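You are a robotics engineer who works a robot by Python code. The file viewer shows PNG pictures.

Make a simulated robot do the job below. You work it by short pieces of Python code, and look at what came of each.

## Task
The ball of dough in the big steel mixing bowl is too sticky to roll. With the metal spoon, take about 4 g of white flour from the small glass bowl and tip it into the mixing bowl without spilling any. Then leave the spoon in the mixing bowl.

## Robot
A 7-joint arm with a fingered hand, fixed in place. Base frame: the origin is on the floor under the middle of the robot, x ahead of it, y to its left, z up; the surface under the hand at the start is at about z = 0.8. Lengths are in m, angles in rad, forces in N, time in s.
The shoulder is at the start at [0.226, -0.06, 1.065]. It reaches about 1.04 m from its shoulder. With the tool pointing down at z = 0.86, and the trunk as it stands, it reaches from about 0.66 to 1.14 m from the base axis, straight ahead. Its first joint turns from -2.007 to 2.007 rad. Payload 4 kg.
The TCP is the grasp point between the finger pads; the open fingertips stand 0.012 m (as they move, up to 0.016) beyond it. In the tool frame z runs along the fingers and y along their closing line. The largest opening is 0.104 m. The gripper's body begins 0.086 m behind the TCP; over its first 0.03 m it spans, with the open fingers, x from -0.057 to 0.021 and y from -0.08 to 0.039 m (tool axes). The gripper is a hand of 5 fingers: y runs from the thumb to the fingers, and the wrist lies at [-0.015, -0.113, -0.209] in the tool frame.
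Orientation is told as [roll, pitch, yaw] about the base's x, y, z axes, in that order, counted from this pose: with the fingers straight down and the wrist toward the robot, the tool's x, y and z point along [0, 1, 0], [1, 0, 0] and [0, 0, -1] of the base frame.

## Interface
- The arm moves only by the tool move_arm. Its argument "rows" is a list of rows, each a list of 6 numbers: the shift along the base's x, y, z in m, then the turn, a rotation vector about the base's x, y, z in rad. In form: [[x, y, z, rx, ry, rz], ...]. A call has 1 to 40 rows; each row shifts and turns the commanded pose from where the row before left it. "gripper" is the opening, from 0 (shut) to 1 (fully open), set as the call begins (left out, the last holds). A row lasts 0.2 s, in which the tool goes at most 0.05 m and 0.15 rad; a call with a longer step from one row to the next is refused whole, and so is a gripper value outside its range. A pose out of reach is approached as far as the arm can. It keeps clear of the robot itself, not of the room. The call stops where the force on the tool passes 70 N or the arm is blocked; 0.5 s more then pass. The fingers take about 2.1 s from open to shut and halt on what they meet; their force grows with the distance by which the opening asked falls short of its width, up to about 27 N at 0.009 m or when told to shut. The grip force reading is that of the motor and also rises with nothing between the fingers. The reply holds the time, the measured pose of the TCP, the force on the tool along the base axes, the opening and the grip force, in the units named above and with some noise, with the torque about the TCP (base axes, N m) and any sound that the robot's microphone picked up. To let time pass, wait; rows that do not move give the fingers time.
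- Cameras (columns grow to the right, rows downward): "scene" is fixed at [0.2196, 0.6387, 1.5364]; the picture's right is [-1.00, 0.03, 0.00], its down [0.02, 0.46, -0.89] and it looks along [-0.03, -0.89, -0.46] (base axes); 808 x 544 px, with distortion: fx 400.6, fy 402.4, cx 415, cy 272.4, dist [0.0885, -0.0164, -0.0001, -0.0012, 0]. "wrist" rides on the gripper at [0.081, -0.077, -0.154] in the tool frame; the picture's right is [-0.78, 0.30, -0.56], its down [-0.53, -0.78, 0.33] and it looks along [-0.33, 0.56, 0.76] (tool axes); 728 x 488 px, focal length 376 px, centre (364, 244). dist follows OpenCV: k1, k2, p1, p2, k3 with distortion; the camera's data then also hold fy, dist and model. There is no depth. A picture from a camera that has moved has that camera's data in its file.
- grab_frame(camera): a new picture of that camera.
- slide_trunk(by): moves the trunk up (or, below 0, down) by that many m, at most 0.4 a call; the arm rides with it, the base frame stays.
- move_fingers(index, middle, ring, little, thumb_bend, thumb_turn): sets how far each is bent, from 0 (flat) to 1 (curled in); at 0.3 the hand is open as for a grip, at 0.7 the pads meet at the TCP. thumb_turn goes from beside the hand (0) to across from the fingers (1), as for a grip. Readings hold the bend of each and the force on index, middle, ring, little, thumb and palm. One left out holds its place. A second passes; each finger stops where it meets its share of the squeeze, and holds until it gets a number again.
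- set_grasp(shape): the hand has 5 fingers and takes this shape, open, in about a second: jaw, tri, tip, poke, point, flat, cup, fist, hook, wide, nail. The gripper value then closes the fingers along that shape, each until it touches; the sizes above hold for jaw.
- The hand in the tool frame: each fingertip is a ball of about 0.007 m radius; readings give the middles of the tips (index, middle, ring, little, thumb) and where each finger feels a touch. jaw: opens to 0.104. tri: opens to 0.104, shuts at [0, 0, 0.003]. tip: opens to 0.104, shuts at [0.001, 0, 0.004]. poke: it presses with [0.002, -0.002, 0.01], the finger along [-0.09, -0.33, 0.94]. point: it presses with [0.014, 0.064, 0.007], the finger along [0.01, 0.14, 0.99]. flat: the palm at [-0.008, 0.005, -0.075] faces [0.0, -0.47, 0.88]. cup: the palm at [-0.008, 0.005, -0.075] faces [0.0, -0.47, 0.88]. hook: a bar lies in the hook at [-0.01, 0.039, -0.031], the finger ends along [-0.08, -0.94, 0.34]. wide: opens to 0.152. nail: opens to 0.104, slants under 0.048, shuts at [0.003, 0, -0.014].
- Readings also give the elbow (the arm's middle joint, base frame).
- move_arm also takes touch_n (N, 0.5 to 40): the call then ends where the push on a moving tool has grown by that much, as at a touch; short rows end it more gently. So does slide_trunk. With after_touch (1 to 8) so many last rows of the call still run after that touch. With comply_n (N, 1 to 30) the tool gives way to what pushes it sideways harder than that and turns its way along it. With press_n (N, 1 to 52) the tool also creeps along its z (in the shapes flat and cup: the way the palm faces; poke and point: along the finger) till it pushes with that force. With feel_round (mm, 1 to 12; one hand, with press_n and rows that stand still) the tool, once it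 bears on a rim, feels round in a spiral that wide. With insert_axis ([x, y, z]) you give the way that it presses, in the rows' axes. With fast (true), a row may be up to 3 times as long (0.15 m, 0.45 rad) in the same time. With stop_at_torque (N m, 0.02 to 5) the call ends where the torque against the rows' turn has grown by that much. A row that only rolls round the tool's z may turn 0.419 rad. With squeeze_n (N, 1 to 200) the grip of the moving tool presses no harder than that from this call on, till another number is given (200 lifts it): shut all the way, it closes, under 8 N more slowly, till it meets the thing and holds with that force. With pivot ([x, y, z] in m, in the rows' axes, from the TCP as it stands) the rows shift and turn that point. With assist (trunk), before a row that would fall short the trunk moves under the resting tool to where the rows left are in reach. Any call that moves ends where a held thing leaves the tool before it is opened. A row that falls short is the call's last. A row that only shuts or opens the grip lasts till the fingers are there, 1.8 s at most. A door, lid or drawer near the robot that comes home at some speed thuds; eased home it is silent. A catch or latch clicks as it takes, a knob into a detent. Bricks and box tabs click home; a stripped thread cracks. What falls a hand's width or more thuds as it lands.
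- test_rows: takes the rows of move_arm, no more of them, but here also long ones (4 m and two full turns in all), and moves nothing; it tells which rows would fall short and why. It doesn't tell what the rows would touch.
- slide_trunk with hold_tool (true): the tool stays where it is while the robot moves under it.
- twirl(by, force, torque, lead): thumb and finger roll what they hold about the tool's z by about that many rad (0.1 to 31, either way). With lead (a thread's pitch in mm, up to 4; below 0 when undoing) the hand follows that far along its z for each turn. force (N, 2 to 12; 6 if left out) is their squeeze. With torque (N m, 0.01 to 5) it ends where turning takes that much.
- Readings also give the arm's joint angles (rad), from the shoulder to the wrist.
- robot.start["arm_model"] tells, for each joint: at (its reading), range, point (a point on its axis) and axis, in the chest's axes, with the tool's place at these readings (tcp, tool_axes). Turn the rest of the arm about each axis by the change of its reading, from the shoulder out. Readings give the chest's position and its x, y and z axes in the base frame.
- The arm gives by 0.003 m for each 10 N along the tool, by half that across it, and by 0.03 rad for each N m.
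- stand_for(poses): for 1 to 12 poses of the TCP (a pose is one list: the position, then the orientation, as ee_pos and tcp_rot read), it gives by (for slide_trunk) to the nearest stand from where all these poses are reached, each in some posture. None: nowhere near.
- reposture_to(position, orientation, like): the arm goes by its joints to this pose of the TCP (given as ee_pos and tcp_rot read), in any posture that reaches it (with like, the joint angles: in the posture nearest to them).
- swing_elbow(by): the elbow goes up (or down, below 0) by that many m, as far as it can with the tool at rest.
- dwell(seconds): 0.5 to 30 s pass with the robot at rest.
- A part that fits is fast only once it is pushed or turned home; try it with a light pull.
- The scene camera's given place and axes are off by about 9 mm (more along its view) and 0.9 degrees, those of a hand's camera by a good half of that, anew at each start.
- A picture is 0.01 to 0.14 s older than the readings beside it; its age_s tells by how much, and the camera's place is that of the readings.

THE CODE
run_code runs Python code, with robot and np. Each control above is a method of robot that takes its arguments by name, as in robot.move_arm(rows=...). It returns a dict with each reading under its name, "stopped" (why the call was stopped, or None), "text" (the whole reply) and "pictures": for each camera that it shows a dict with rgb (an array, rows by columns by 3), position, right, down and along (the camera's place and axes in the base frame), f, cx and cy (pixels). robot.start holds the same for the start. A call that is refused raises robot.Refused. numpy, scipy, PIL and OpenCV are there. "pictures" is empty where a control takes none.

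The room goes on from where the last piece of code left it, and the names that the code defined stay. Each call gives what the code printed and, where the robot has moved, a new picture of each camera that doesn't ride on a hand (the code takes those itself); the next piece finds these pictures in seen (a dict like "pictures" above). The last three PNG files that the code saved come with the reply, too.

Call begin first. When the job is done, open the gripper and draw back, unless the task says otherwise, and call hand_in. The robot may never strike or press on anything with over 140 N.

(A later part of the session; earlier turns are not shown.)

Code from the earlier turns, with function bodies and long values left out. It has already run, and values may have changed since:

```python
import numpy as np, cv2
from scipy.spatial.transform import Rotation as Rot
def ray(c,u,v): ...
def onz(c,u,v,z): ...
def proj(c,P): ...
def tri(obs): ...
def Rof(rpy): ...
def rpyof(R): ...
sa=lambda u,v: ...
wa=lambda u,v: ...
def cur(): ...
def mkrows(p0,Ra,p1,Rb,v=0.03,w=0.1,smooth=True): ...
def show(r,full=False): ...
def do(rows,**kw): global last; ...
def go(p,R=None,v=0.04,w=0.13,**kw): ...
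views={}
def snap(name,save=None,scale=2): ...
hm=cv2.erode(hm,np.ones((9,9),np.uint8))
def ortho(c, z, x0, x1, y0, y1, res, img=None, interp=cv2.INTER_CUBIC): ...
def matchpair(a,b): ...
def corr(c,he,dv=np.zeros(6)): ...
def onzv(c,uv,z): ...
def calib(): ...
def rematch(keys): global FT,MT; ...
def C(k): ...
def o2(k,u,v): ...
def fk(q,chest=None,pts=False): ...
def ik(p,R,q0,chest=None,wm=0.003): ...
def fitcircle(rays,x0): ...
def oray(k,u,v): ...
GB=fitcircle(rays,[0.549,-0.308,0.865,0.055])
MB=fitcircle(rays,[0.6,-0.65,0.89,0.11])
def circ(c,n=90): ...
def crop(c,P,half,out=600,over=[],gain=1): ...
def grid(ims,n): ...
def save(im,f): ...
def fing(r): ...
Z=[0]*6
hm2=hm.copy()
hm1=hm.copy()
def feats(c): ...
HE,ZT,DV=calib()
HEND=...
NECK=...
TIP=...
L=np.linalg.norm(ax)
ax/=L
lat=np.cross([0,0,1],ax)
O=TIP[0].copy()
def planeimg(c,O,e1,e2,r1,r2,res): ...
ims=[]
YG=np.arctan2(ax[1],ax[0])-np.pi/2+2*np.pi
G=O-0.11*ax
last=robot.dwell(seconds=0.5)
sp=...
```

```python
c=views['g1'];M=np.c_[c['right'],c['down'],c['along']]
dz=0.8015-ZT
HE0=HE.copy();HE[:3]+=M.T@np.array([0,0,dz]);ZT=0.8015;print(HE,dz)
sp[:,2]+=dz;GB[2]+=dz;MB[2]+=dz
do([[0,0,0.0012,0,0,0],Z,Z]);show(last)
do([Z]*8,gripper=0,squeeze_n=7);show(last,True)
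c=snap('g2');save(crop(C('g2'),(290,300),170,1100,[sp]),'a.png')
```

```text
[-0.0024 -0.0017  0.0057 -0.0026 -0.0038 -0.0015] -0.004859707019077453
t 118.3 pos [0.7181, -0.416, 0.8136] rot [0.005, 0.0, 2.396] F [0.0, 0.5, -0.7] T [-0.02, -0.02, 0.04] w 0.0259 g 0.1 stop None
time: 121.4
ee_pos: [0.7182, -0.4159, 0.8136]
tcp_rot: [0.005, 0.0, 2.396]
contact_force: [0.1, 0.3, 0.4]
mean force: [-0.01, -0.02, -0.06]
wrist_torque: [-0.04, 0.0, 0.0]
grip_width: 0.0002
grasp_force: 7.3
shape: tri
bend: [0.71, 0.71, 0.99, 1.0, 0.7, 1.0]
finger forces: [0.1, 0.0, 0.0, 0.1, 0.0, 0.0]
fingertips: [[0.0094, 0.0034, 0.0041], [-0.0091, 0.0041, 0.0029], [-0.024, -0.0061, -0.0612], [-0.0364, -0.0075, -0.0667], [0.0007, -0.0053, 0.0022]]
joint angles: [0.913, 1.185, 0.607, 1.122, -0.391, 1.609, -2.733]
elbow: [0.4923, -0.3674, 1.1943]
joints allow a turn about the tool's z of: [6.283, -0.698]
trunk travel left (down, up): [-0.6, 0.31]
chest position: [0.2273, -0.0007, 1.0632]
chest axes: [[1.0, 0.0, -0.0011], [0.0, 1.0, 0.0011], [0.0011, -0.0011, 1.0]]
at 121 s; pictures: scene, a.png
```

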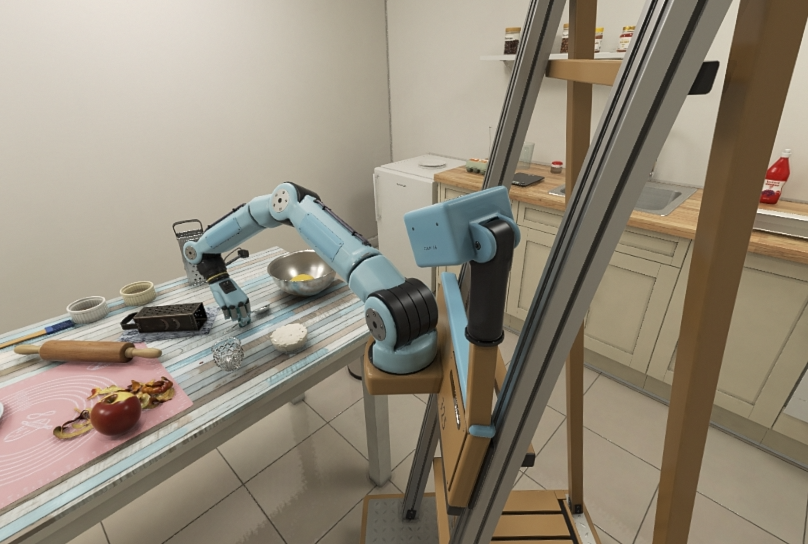

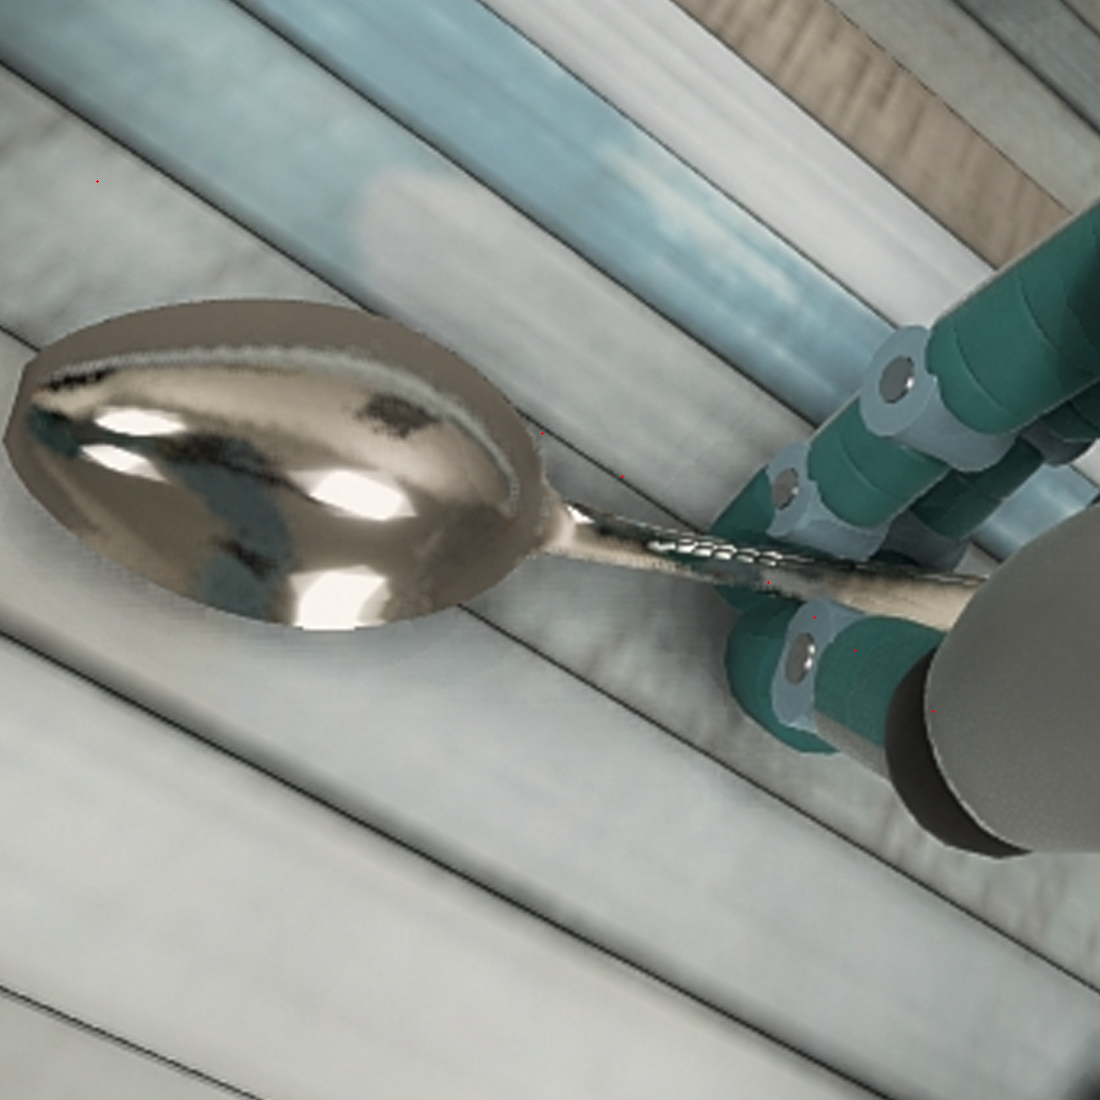

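```python
ims=[]
for g in [0.04,0.08,0.13,0.25]:
    do([Z]*4,gripper=g);fing(last);c=snap('g3');ims.append(crop(C('g3'),(290,300),170,700,[sp]))
save(grid(ims,2),'a.png')
```

```text
0.0041 0.2 bend [0.68, 0.69, 0.96, 0.97, 0.68, 1.0] ff [0.1, 0.0, 0.0, 0.1, 0.0, 0.0] 
  tips [[0.0094, 0.009, 0.0037], [-0.0078, 0.0093, 0.0038], [-0.0239, -0.0072, -0.0569], [-0.0369, -0.0078, -0.063], [-0.0001, -0.0096, 0.003]]
0.0076 0.1 bend [0.67, 0.67, 0.95, 0.96, 0.67, 1.0] ff [0.1, 0.1, 0.0, 0.1, 0.2, 0.0] 
  tips [[0.0092, 0.0104, 0.0045], [-0.0078, 0.0111, 0.0041], [-0.0246, -0.0087, -0.0561], [-0.0364, -0.0092, -0.0621], [-0.0001, -0.0123, 0.003]]
0.0134 0.1 bend [0.64, 0.65, 0.95, 0.96, 0.65, 1.0] ff [0.1, 0.0, 0.1, 0.0, 0.1, 0.0] 
  tips [[0.0089, 0.014, 0.0039], [-0.0075, 0.0137, 0.0037], [-0.0246, -0.0087, -0.0561], [-0.0364, -0.0092, -0.0621], [-0.0011, -0.0151, 0.0024]]
0.0257 0.0 bend [0.6, 0.6, 0.95, 0.96, 0.6, 1.0] ff [0.1, 0.1, 0.1, 0.0, 0.1, 0.1] 
  tips [[0.0088, 0.0202, 0.0033], [-0.0081, 0.0198, 0.004], [-0.0246, -0.0087, -0.0561], [-0.0364, -0.0092, -0.0621], [0.0, -0.0206, 0.0029]]
at 127 s; pictures: scene, a.png
```

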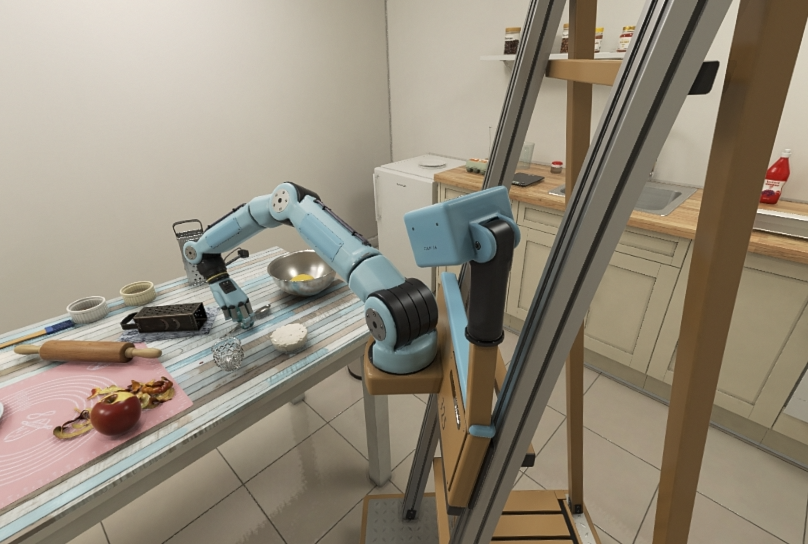

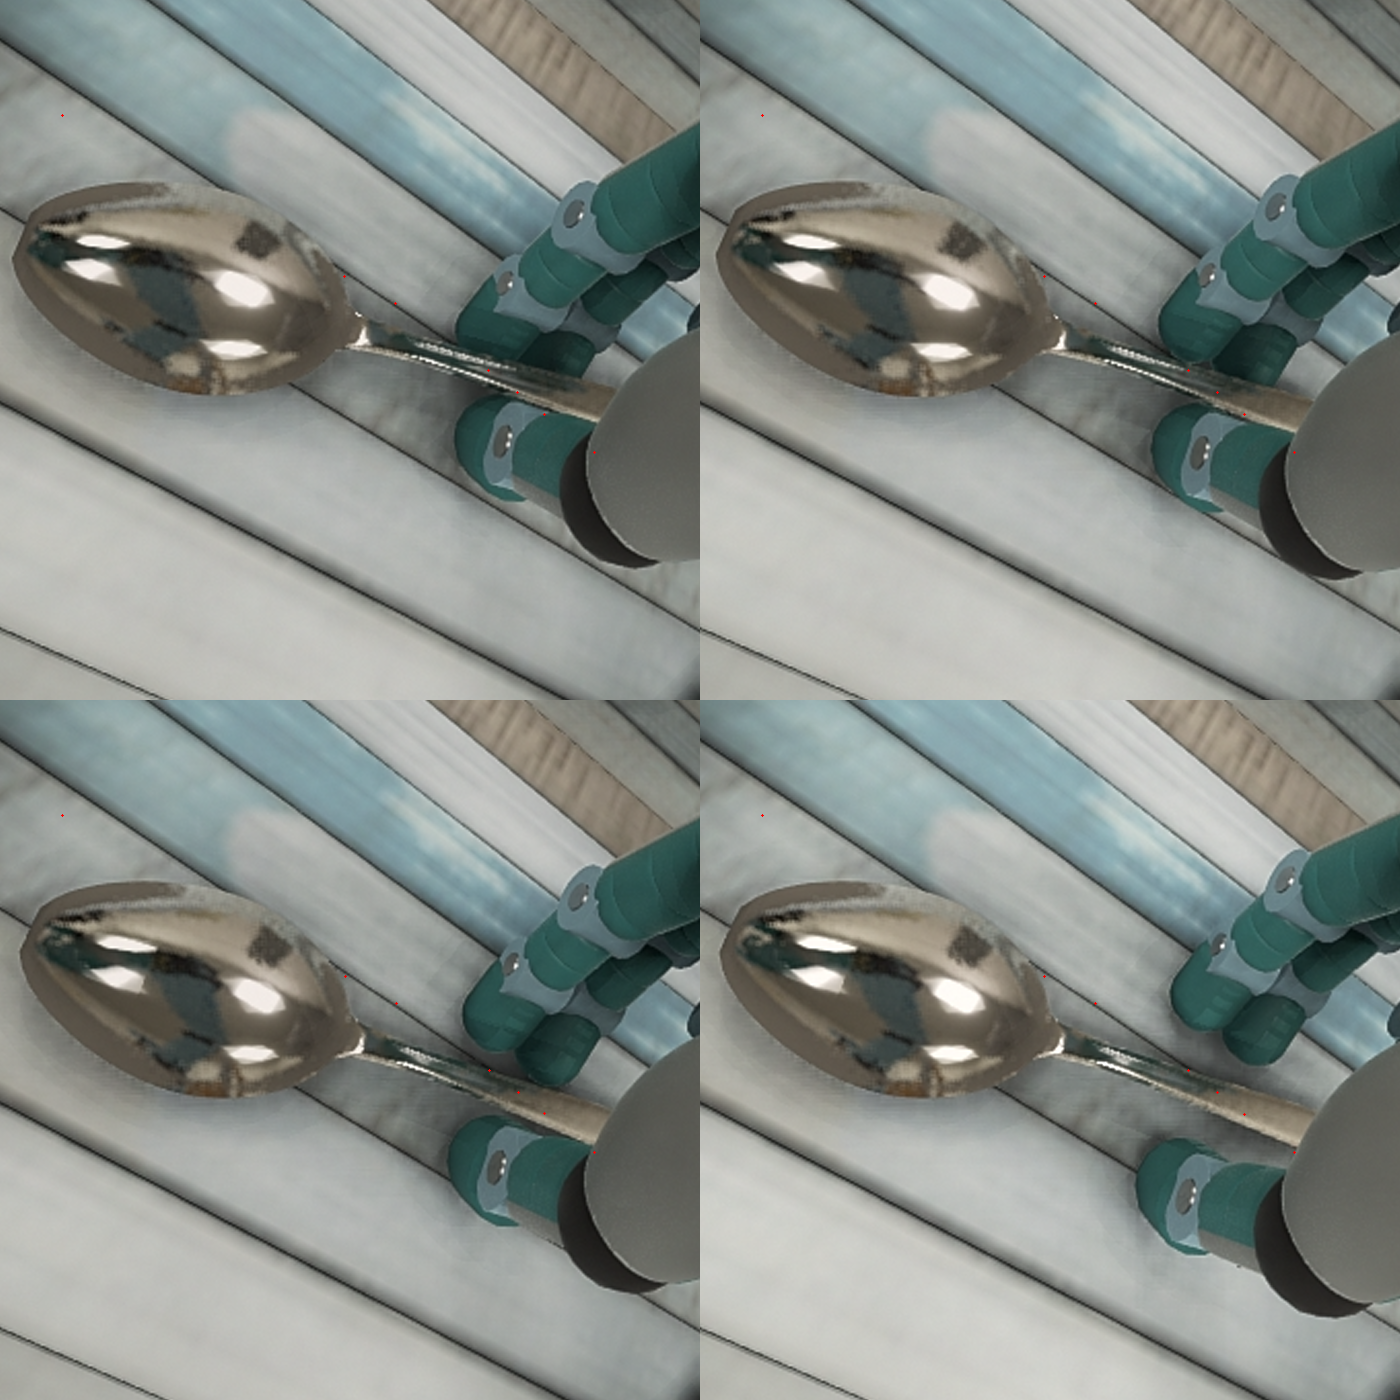

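```python
def uncrop(u,v,cen,half,out): return cen[0]+(u-out/2)*2*half/out,cen[1]+(v-out/2)*2*half/out
c=C('g1')
t1=onz(c,*uncrop(108,185,(290,300),170,1100),0.8138);n1=onz(c,*uncrop(545,441,(290,300),170,1100),0.8182);h1=onz(c,*uncrop(900,690,(290,300),170,1100),0.8085)
print('before',t1,n1,h1,np.linalg.norm(t1-n1),[(q-O)@lat for q in (t1,n1,h1)],[(q-O)@ax for q in (t1,n1,h1)])
c=C('g3')
t2=onz(c,*uncrop(27,232,(290,300),170,700),0.8138);n2=onz(c,*uncrop(349,337,(290,300),170,700),0.8182);h2=onz(c,*uncrop(590,425,(290,300),170,700),0.8085)
print('now',t2,n2,h2,np.linalg.norm(t2-n2),np.degrees(np.arctan2(*(t2-n2)[1::-1])),np.degrees(np.arctan2(*(t2-h2)[1::-1])))
p,R=cur();go(p+[0,0,0.06],v=0.015)
ang=np.arctan2(*(t2-h2)[1::-1]);YG=ang-np.pi/2+2*np.pi
go(p+[0,0,0.08],[0,0,YG-0.5]);last=robot.dwell(seconds=0.5);snap('t1','a.png')
go(p+[-0.03,-0.03,0.08],[0,0,YG-0.1]);last=robot.dwell(seconds=0.5);snap('t2','b.png');print(last['joint angles'])
```

```text
before [ 0.6449 -0.4951  0.8138] [ 0.6862 -0.4521  0.8182] [ 0.7339 -0.4005  0.8085] 0.05984639288591468 [np.float64(-0.00019944077136667794), np.float64(0.0009597262742625456), np.float64(0.0010766281521254238)] [np.float64(-0.001314554646574217), np.float64(-0.06098772343469527), np.float64(-0.13122228002928849)]
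now [ 0.6659 -0.5055  0.8138] [ 0.6974 -0.4549  0.8182] [ 0.7322 -0.3935  0.8085] 0.059784647003384477 -121.94468119946313 -120.62732665887945
t 128.7 pos [0.7174, -0.4161, 0.8719] rot [0.003, 0.0, 2.396] F [0.7, 0.2, 0.5] T [0.0, -0.01, 0.04] w 0.0257 g 0.1 stop None
t 129.9 pos [0.719, -0.4143, 0.8945] rot [0.0, 0.005, 2.116] F [-0.6, -0.3, 0.4] T [-0.02, -0.04, 0.0] w 0.0257 g 0.0 stop None
t 131.8 pos [0.6875, -0.4464, 0.8932] rot [-0.002, -0.005, 2.502] F [-0.4, 0.3, 0.2] T [0.02, 0.02, 0.01] w 0.0257 g 0.1 stop None
[0.984, 1.072, 0.654, 1.15, -0.442, 1.737, -2.852]
at 132 s; pictures: scene, a.png, b.png
```

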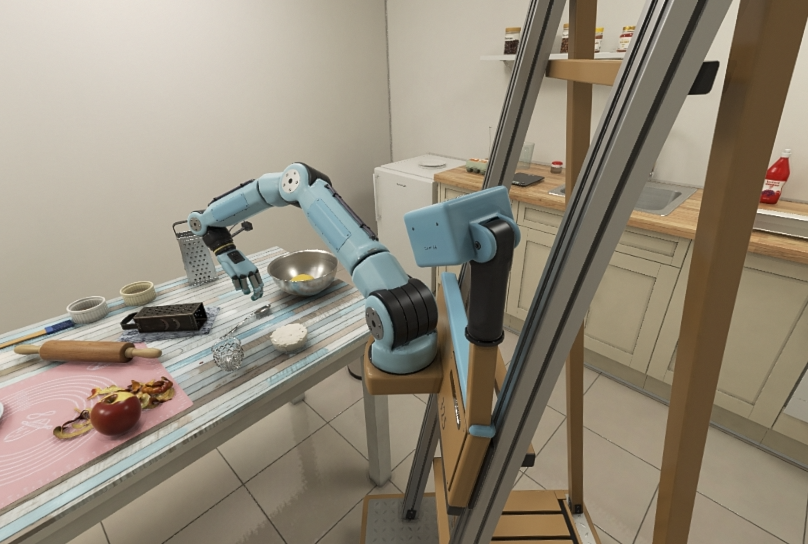

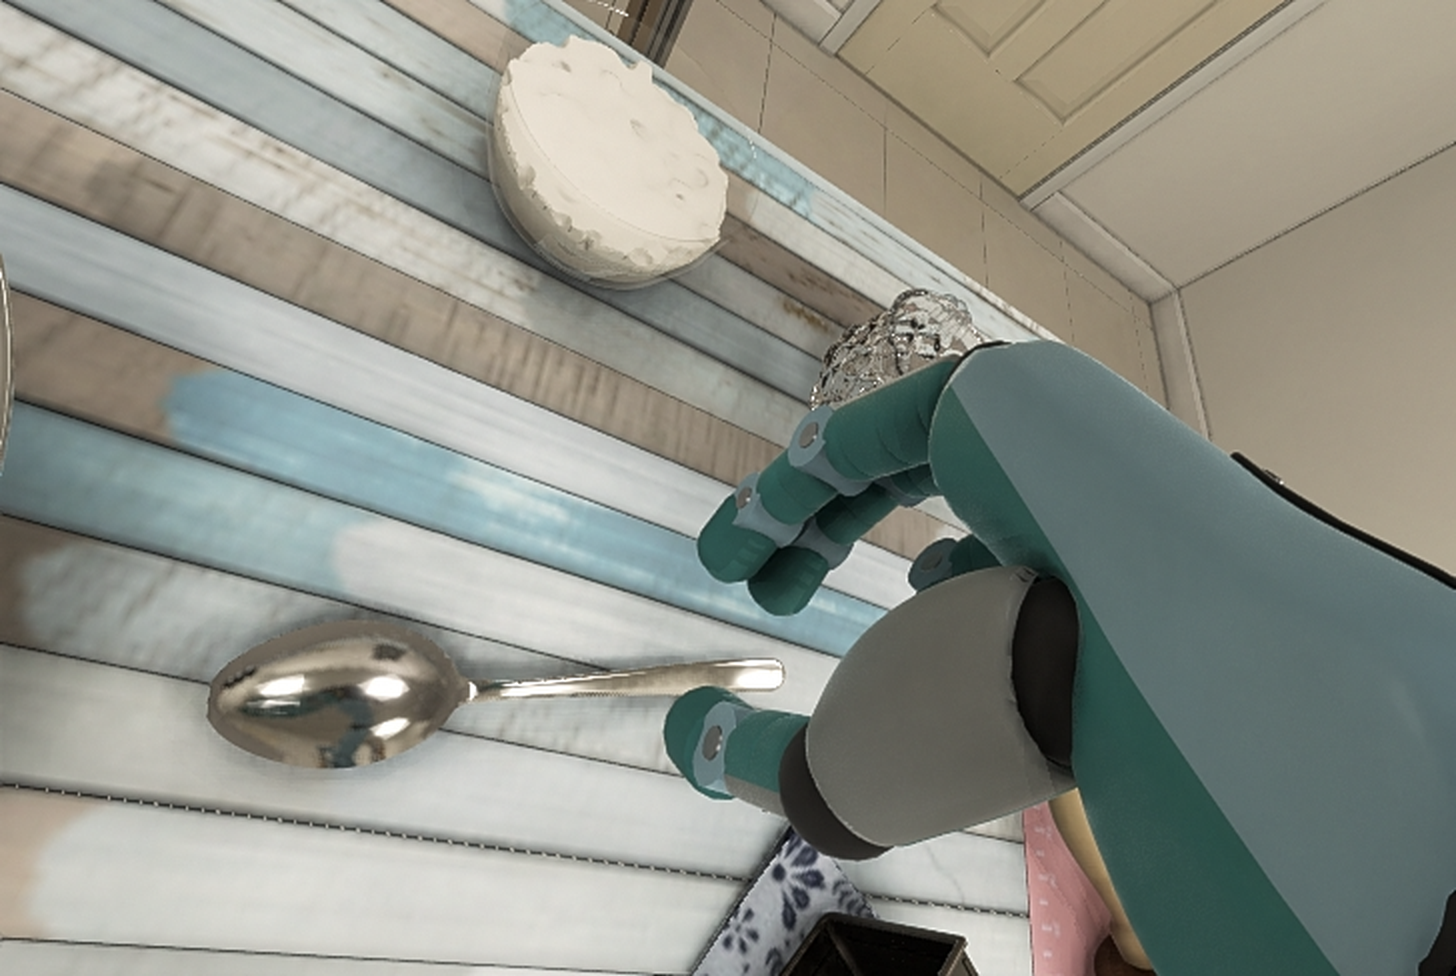

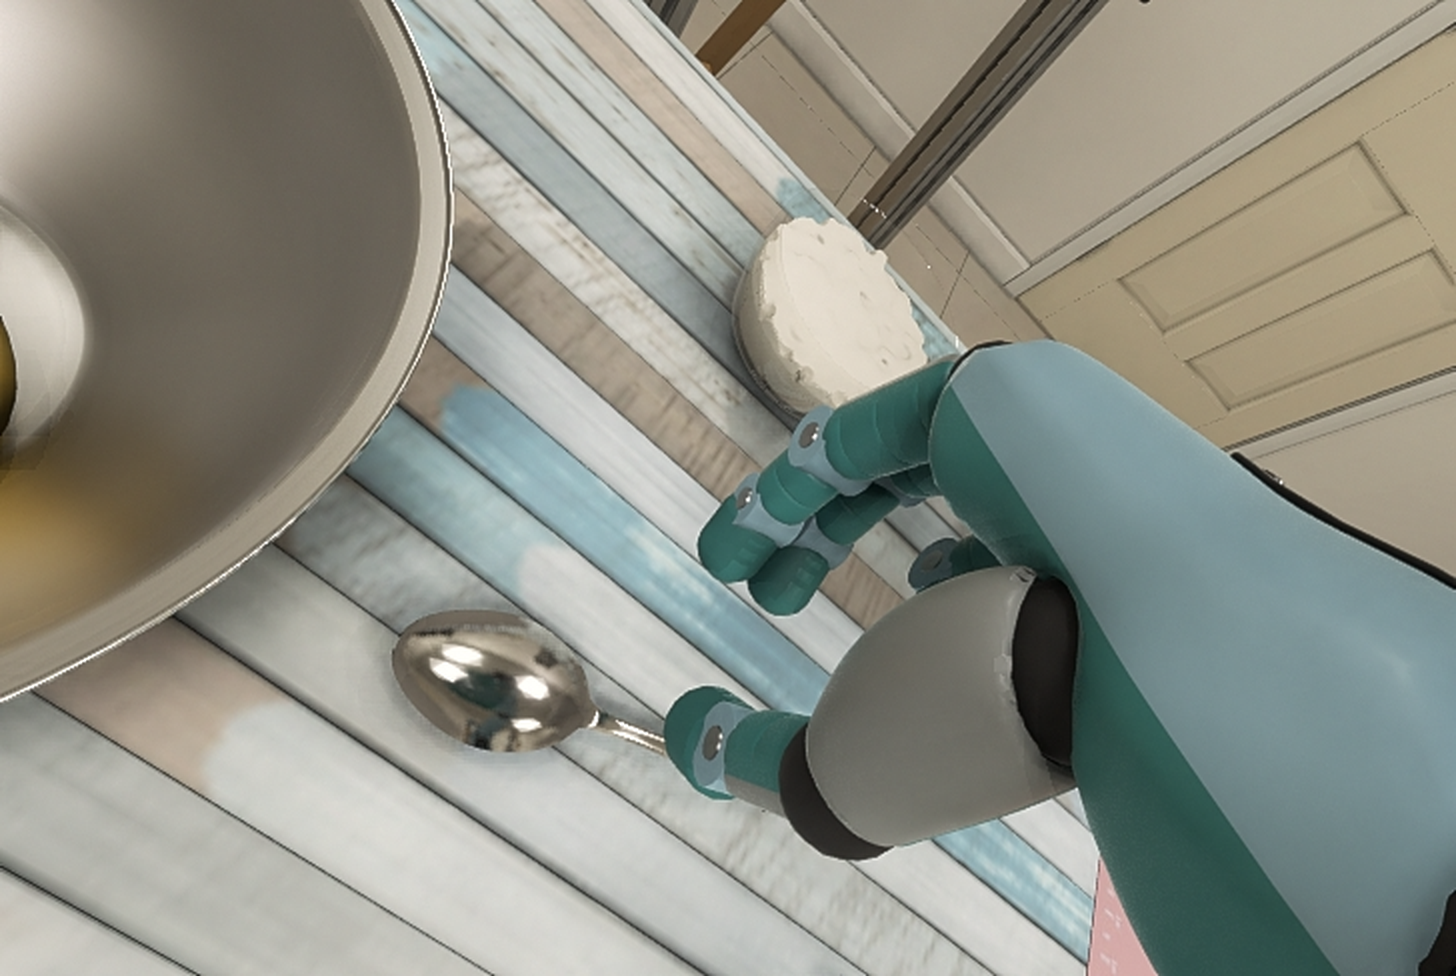

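```python
c=C('t1')
ta=onz(*o2('t1',207,703),0.8138);na=onz(*o2('t1',464,692),0.8182);ha=onz(*o2('t1',786,673),0.8044);ma=onz(*o2('t1',640,680),0.811)
print(ta,na,ha,ma)
print(tri([o2('t1',207,703),o2('t2',397,645),(C('g3'),*uncrop(27,232,(290,300),170,700))]))
print(tri([o2('t1',464,692),o2('t2',590,714),(C('g3'),*uncrop(349,337,(290,300),170,700))]))
ax=ta-ha;ax[2]=0;ax/=np.linalg.norm(ax);lat=np.cross([0,0,1],ax);O=ta*[1,1,0]
print(np.degrees(np.arctan2(ax[1],ax[0])),[((q-O)@lat).round(4) for q in (na,ma,t2,n2,h2)])
prof=[(0,0.819),(-0.06,0.823),(-0.072,0.8245),(-0.1,0.82),(-0.11,0.818),(-0.12,0.8155),(-0.14,0.811)]
sp=np.array([O+(s+0.001)*ax+[0,0,z+dz] for s,z in prof])
YG=np.arctan2(ax[1],ax[0])-np.pi/2+2*np.pi
def toolrot(R,rx=0,ry=0,rz=0): return R@Rot.from_rotvec([rx,ry,rz]).as_matrix()
RG2=toolrot(Rof([0,0,YG]),ry=np.radians(12.5));print(RG2)
Hc=O-0.109*ax+[0,0,0.818+dz-0.0005]
PG=Hc-RG2@np.array([0,-0.0005,0.0036]);print(PG)
p0,Ra=cur();print(robot.test_rows(rows=mkrows(p0,Ra,PG+[0,0,0.03],RG2)+[[0,0,-0.03,0,0,0]])['text'])
```

```text
[ 0.6668 -0.5081  0.8138] [ 0.6984 -0.4562  0.8182] [ 0.7614 -0.3439  0.8044] [ 0.7274 -0.4032  0.811 ]
(array([ 0.6684, -0.5075,  0.8217]), array([0.0014, 0.0007, 0.001 ]))
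(array([ 0.6983, -0.4581,  0.8257]), array([0.0004, 0.0007, 0.0005]))
-119.93759274515548 [np.float64(0.0014), np.float64(0.0001), np.float64(-0.0021), np.float64(-0.0), np.float64(-0.0005)]
[[-0.4872 -0.8666 -0.108 ]
 [-0.846   0.4991 -0.1876]
 [ 0.2164  0.     -0.9763]]
[ 0.7212 -0.4127  0.8162]
every row is in reach
fingertips at the last pose, as now bent (base frame): [[0.699, -0.411, 0.814], [0.707, -0.397, 0.81], [0.746, -0.385, 0.865], [0.753, -0.375, 0.869], [0.739, -0.424, 0.813]]
at 132 s; pictures: scene
```

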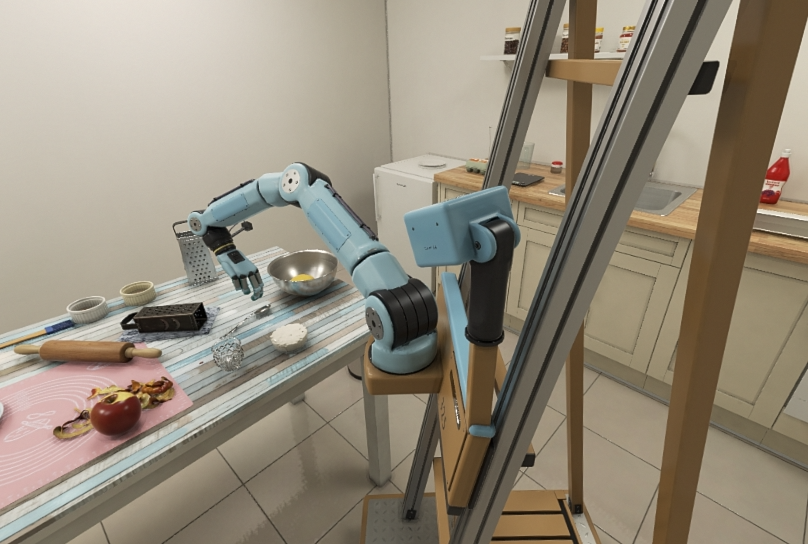

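```python
def fine(p,R,n=3,tolp=0.0004,tolr=0.004):
    global last
    for i in range(n):
        ps=[];rs=[]
        for j in range(2):
            last=robot.dwell(seconds=0.5);a,B=cur();ps.append(a);rs.append(Rot.from_matrix(R@B.T).as_rotvec())
        d=p-np.mean(ps,0);r=np.mean(rs,0)
        if np.linalg.norm(d)<tolp and np.linalg.norm(r)<tolr: break
        do([list(np.r_[d,r]),Z])
    show(last)
go(PG+[0,0,0.035],RG2,v=0.03);print(last['joint angles'])
go(PG+[0,0,0.003],RG2,v=0.006,touch_n=3)
fine(PG,RG2)
do([Z]*4,gripper=0.13);fing(last);print(last['joint angles'])
c=snap('g4');save(crop(C('g4'),(290,300),170,1100,[sp]),'a.png')
```

```text
t 134.3 pos [0.7209, -0.4117, 0.8517] rot [0.222, 0.002, 2.621] F [0.1, -0.4, 0.5] T [0.0, 0.01, 0.0] w 0.0257 g 0.0 stop None
[0.799, 1.124, 0.574, 1.145, -0.576, 1.709, -2.74]
t 136.7 pos [0.7205, -0.4141, 0.8195] rot [0.222, 0.002, 2.621] F [-0.8, 0.2, 0.3] T [0.01, 0.01, -0.01] w 0.0257 g 0.0 stop None
t 142.0 pos [0.7214, -0.4127, 0.8156] rot [0.222, -0.001, 2.622] F [-0.5, -1.1, -0.3] T [0.04, -0.02, 0.0] w 0.0257 g 0.0 stop None
0.0148 0.1 bend [0.65, 0.65, 0.95, 0.96, 0.65, 1.0] ff [0.0, 0.0, 0.1, 0.0, 0.1, 0.0] 
  tips [[0.0085, 0.0131, 0.0036], [-0.0093, 0.0145, 0.004], [-0.0254, -0.0067, -0.0548], [-0.0368, -0.0076, -0.062], [-0.0007, -0.0149, 0.0034]]
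[0.789, 1.176, 0.559, 1.129, -0.588, 1.672, -2.738]
at 143 s; pictures: scene, a.png
```

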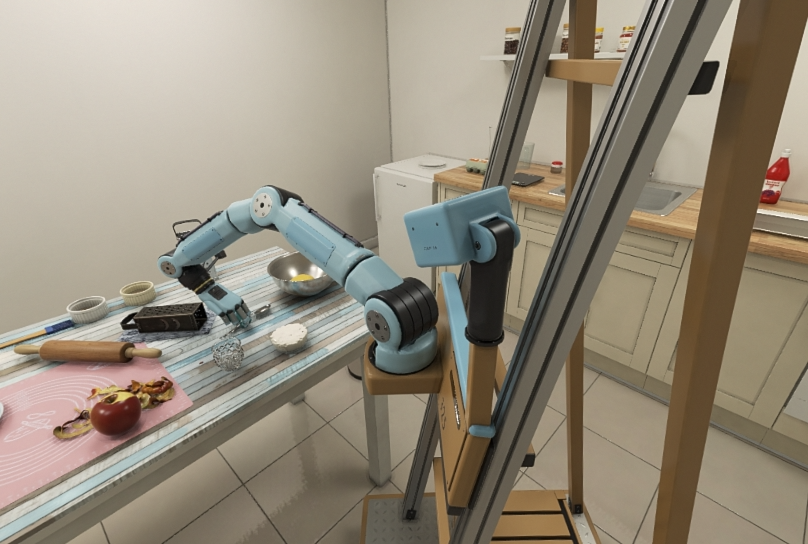

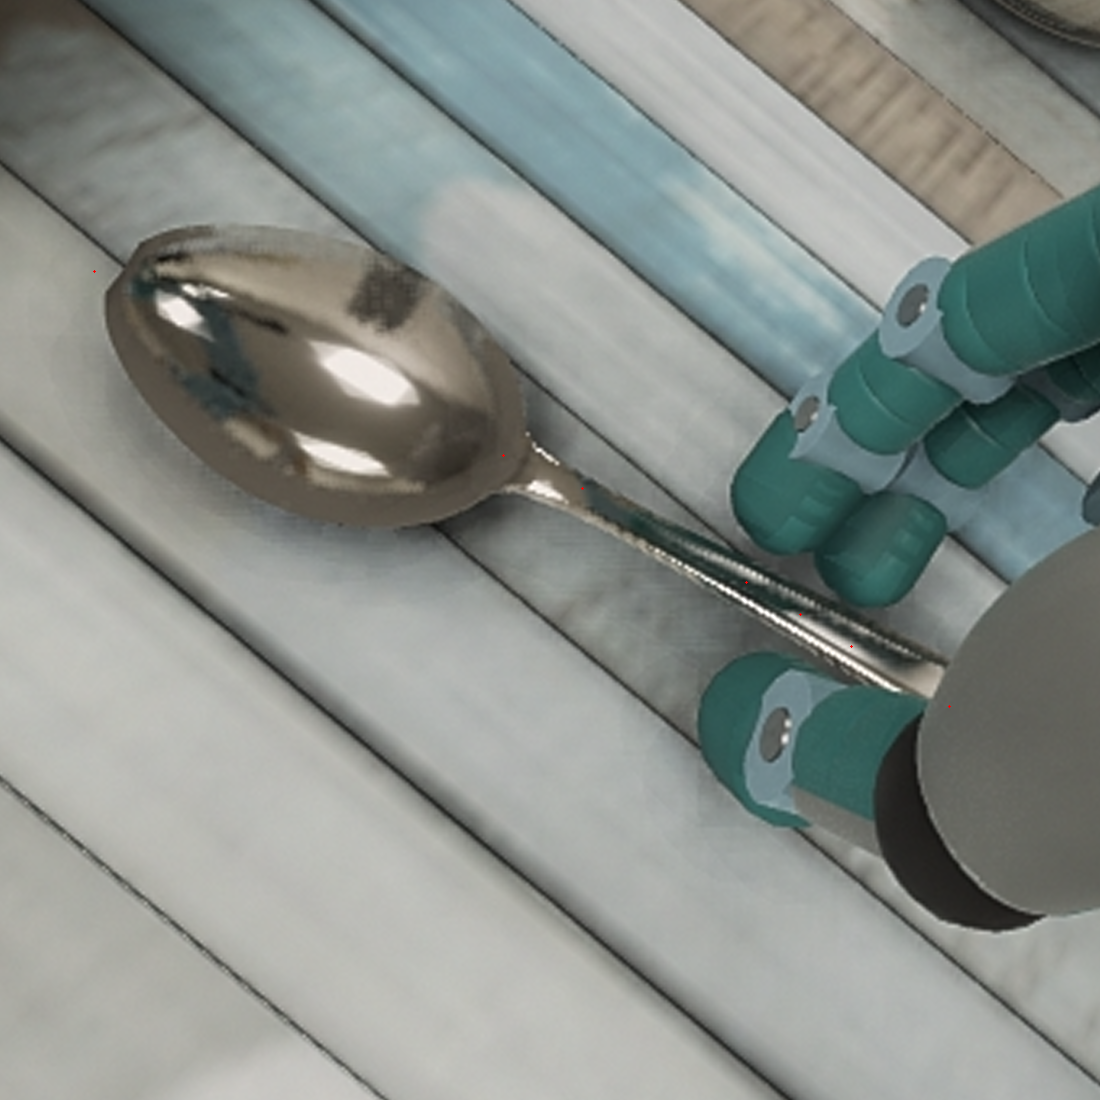

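```python
def fing(r): print(r['grip_width'],r['grasp_force'],'bend',r['bend'],'ff',r['finger forces'],'\n  tips',[r['fingertips'][i] for i in (0,1,4)],'\n  touch',r.get('touch'))
do([Z]*6,gripper=0.06,squeeze_n=4);fing(last)
for i in range(2): last=robot.dwell(seconds=1);fing(last)
c=snap('g5');save(crop(C('g5'),(290,300),170,1100,[sp]),'a.png')
```

```text
0.0093 4.2 bend [0.69, 0.68, 1.0, 1.0, 0.67, 1.0] ff [0.5, 1.5, 0.0, 0.0, 1.8, 0.0] 
  tips [[0.0091, 0.0098, 0.0024], [-0.0095, 0.0111, 0.0026], [0.0007, -0.0092, 0.0023]] 
  touch [[0.0072, 0.0043, 0.0052], [-0.0085, 0.0046, 0.005], None, None, [0.0002, -0.0041, 0.0058]]
0.0093 3.9 bend [0.69, 0.68, 1.0, 1.0, 0.67, 1.0] ff [0.4, 1.5, 0.0, 0.1, 2.0, 0.0] 
  tips [[0.0091, 0.0098, 0.0024], [-0.0095, 0.0111, 0.0026], [0.0007, -0.0092, 0.0023]] 
  touch [[0.0082, 0.0038, 0.0049], [-0.0087, 0.0048, 0.0038], None, None, [-0.0001, -0.0038, 0.0054]]
0.0093 4.6 bend [0.69, 0.68, 1.0, 1.0, 0.67, 1.0] ff [0.5, 1.5, 0.1, 0.0, 1.9, 0.0] 
  tips [[0.0091, 0.0098, 0.0024], [-0.0095, 0.0111, 0.0026], [0.0007, -0.0092, 0.0023]] 
  touch [[0.008, 0.0043, 0.0041], [-0.0099, 0.005, 0.0038], None, None, [-0.0001, -0.0044, 0.0055]]
at 148 s; pictures: scene, a.png
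```

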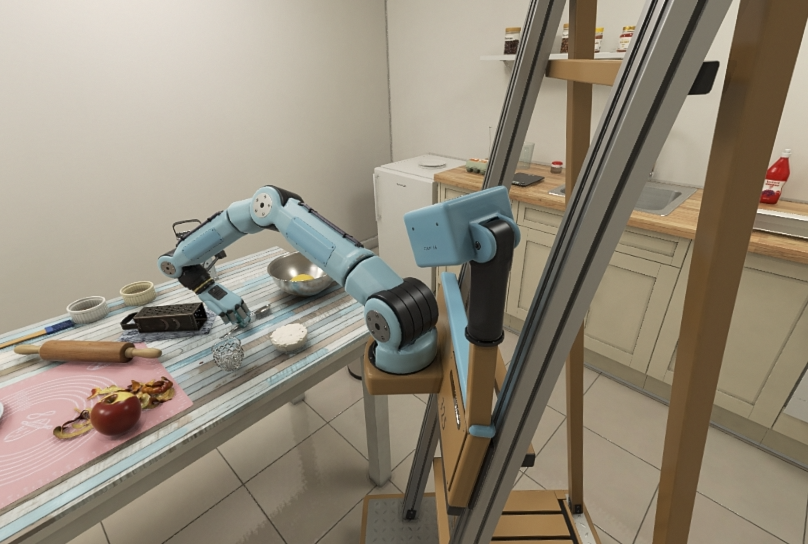

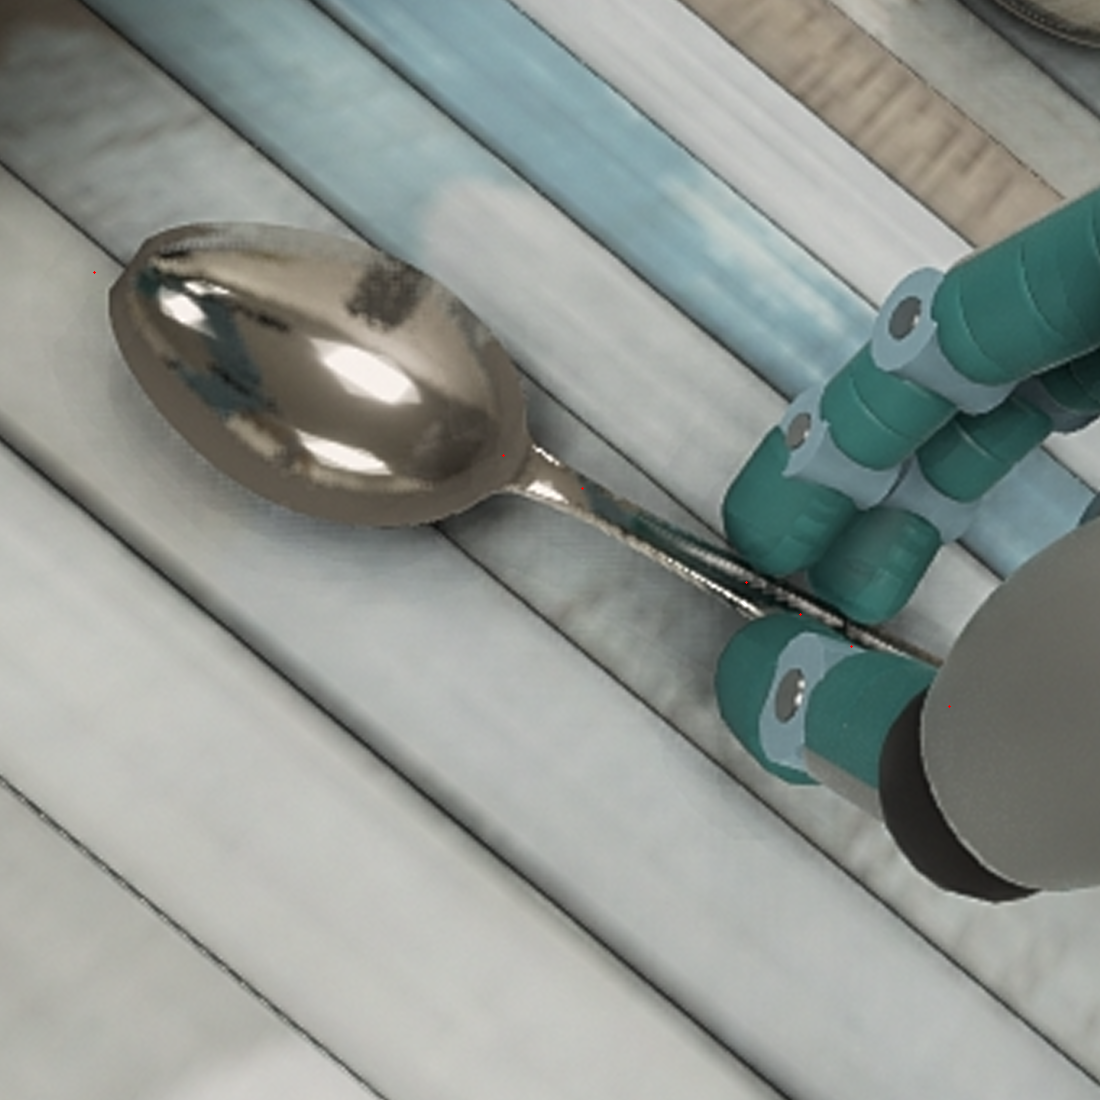

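```python
ims=[]
for sq in [6,8]:
    do([Z]*6,squeeze_n=sq);fing(last);last=robot.dwell(seconds=2);fing(last);print(last['mean force'])
    c=snap('g6');ims.append(crop(C('g6'),(290,300),170,800,[sp]))
save(grid(ims,2),'a.png')
```

```text
0.0076 3.9 bend [0.69, 0.68, 1.0, 1.0, 0.68, 1.0] ff [0.9, 1.8, 0.1, 0.1, 2.6, 0.0] 
  tips [[0.0088, 0.0099, 0.0038], [-0.0086, 0.01, 0.0028], [0.0007, -0.0092, 0.0023]] 
  touch [[0.0074, 0.0042, 0.0045], [-0.0094, 0.0048, 0.0046], None, None, [-0.0009, -0.0043, 0.0059]]
0.0059 0.9 bend [0.68, 0.67, 0.98, 1.0, 0.69, 1.0] ff [0.0, 0.9, 0.1, 0.0, 2.1, 0.0] 
  tips [[0.0079, 0.0098, 0.0047], [-0.0092, 0.0117, 0.0034], [0.0001, -0.009, 0.0026]] 
  touch [None, [-0.0092, 0.0052, 0.0055], None, None, [-0.0014, -0.0031, 0.0063]]
[-0.18, 0.09, 1.74]
0.0073 3.7 bend [0.68, 0.68, 1.0, 1.0, 0.67, 1.0] ff [0.7, 1.1, 0.0, 0.0, 1.7, 0.0] 
  tips [[0.0079, 0.0098, 0.0047], [-0.0093, 0.0098, 0.0026], [-0.0004, -0.0091, 0.0013]] 
  touch [[0.0085, 0.0036, 0.0053], [-0.0092, 0.0053, 0.0053], None, None, [0.0002, -0.004, 0.0061]]
0.0064 0.9 bend [0.68, 0.68, 0.96, 0.97, 0.68, 1.0] ff [0.3, 0.8, 0.0, 0.0, 1.0, 0.0] 
  tips [[0.0098, 0.0104, 0.0038], [-0.0093, 0.0098, 0.0026], [-0.0001, -0.0095, 0.0027]] 
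  touch [None, [-0.0088, 0.0033, 0.0049], None, None, [0.0002, -0.0037, 0.0061]]
[0.14, 0.11, 1.6]
at 156 s; pictures: scene, a.png
```

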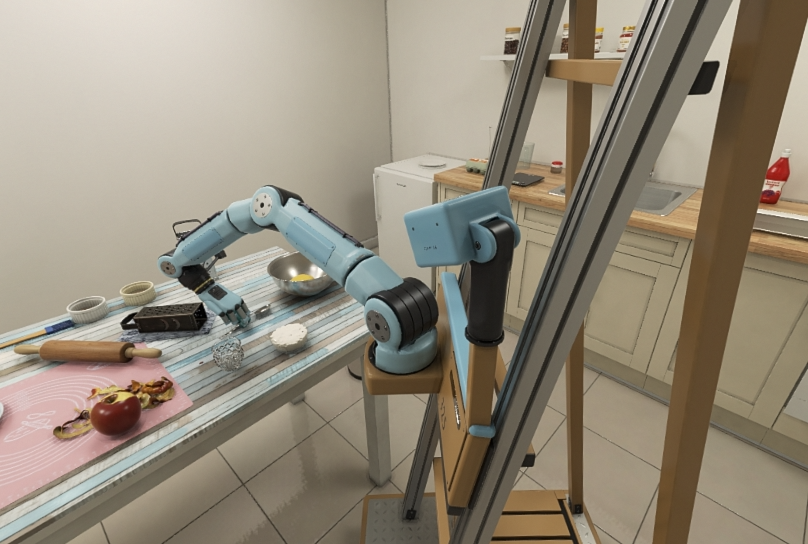

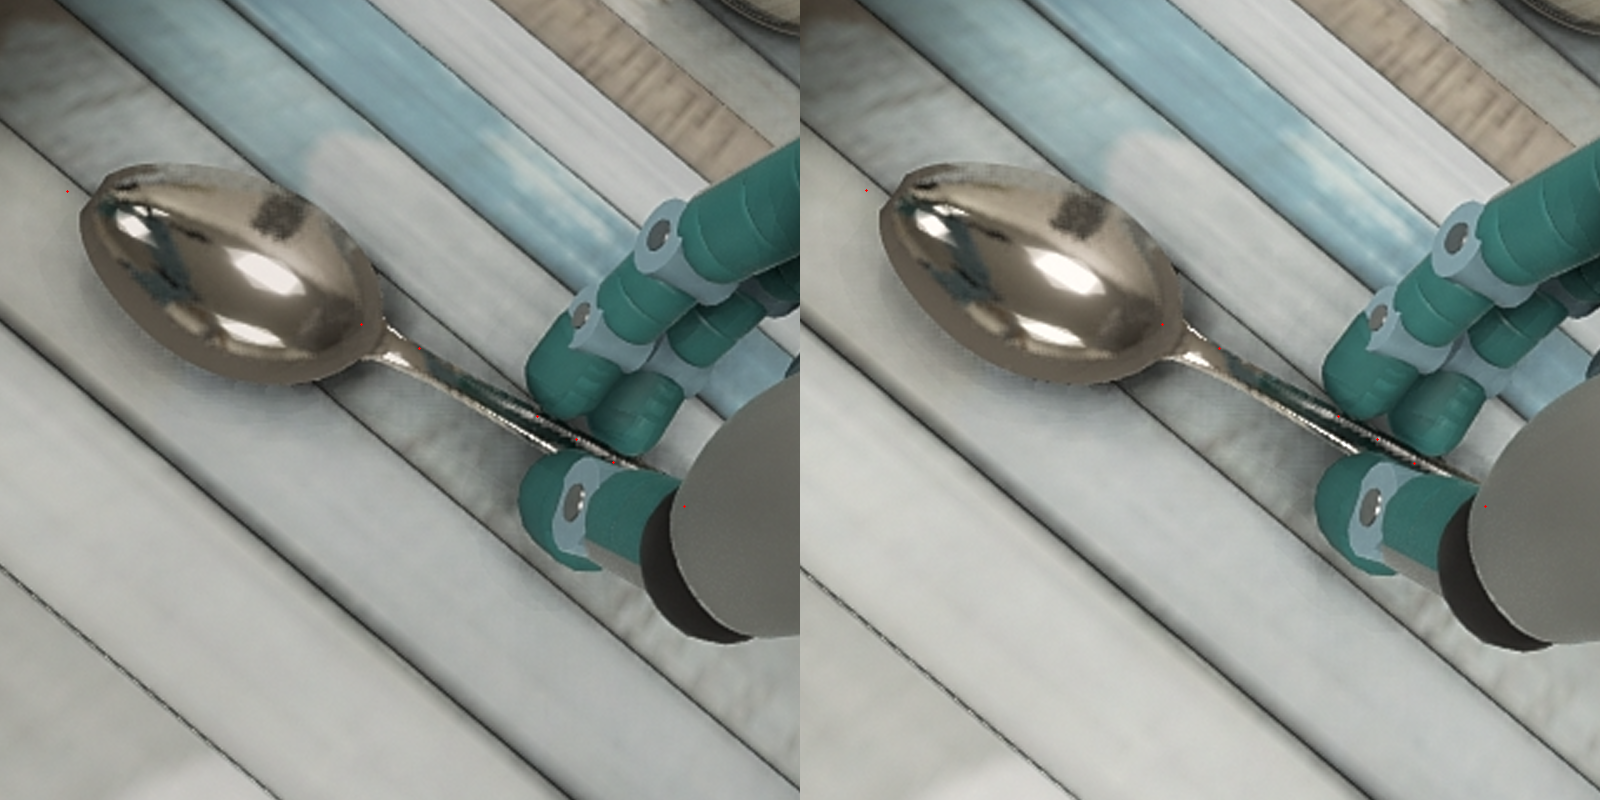

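```python
ims=[]
do([[0,0,0.0003,0,0,0]]+[Z]*6,gripper=0,squeeze_n=6);fing(last);last=robot.dwell(seconds=2);fing(last);print(last['mean force'])
c=snap('g6');ims.append(crop(C('g6'),(290,300),170,800,[sp]))
last=robot.dwell(seconds=4);fing(last);print(last['mean force'])
c=snap('g6');ims.append(crop(C('g6'),(290,300),170,800,[sp]))
save(grid(ims,2),'a.png')
```

```text
0.0056 6.2 bend [0.69, 0.68, 1.0, 1.0, 0.68, 1.0] ff [1.5, 2.9, 0.0, 0.0, 4.5, 0.0] 
  tips [[0.008, 0.0083, 0.0042], [-0.0093, 0.0098, 0.0026], [0.0002, -0.0087, 0.0037]] 
  touch [[0.0081, 0.0041, 0.0053], [-0.0091, 0.0051, 0.0048], None, None, [-0.0003, -0.0038, 0.0057]]
0.0056 6.0 bend [0.69, 0.68, 1.0, 1.0, 0.68, 1.0] ff [1.5, 2.8, 0.1, 0.0, 4.6, 0.0] 
  tips [[0.008, 0.0083, 0.0042], [-0.0093, 0.0098, 0.0026], [0.0002, -0.0087, 0.0037]] 
  touch [[0.0081, 0.0034, 0.0048], [-0.0095, 0.0055, 0.0054], None, None, [0.0008, -0.0041, 0.0049]]
[0.01, -0.03, 1.86]
0.0056 5.8 bend [0.69, 0.68, 1.0, 1.0, 0.68, 1.0] ff [1.5, 3.0, 0.0, 0.1, 4.6, 0.1] 
  tips [[0.008, 0.0083, 0.0042], [-0.0093, 0.0098, 0.0026], [0.0002, -0.0087, 0.0037]] 
  touch [[0.0079, 0.0047, 0.0053], [-0.0087, 0.0049, 0.0049], None, None, [-0.0008, -0.004, 0.0062]]
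[0.12, -0.23, 1.97]
at 163 s; pictures: scene, a.png
```

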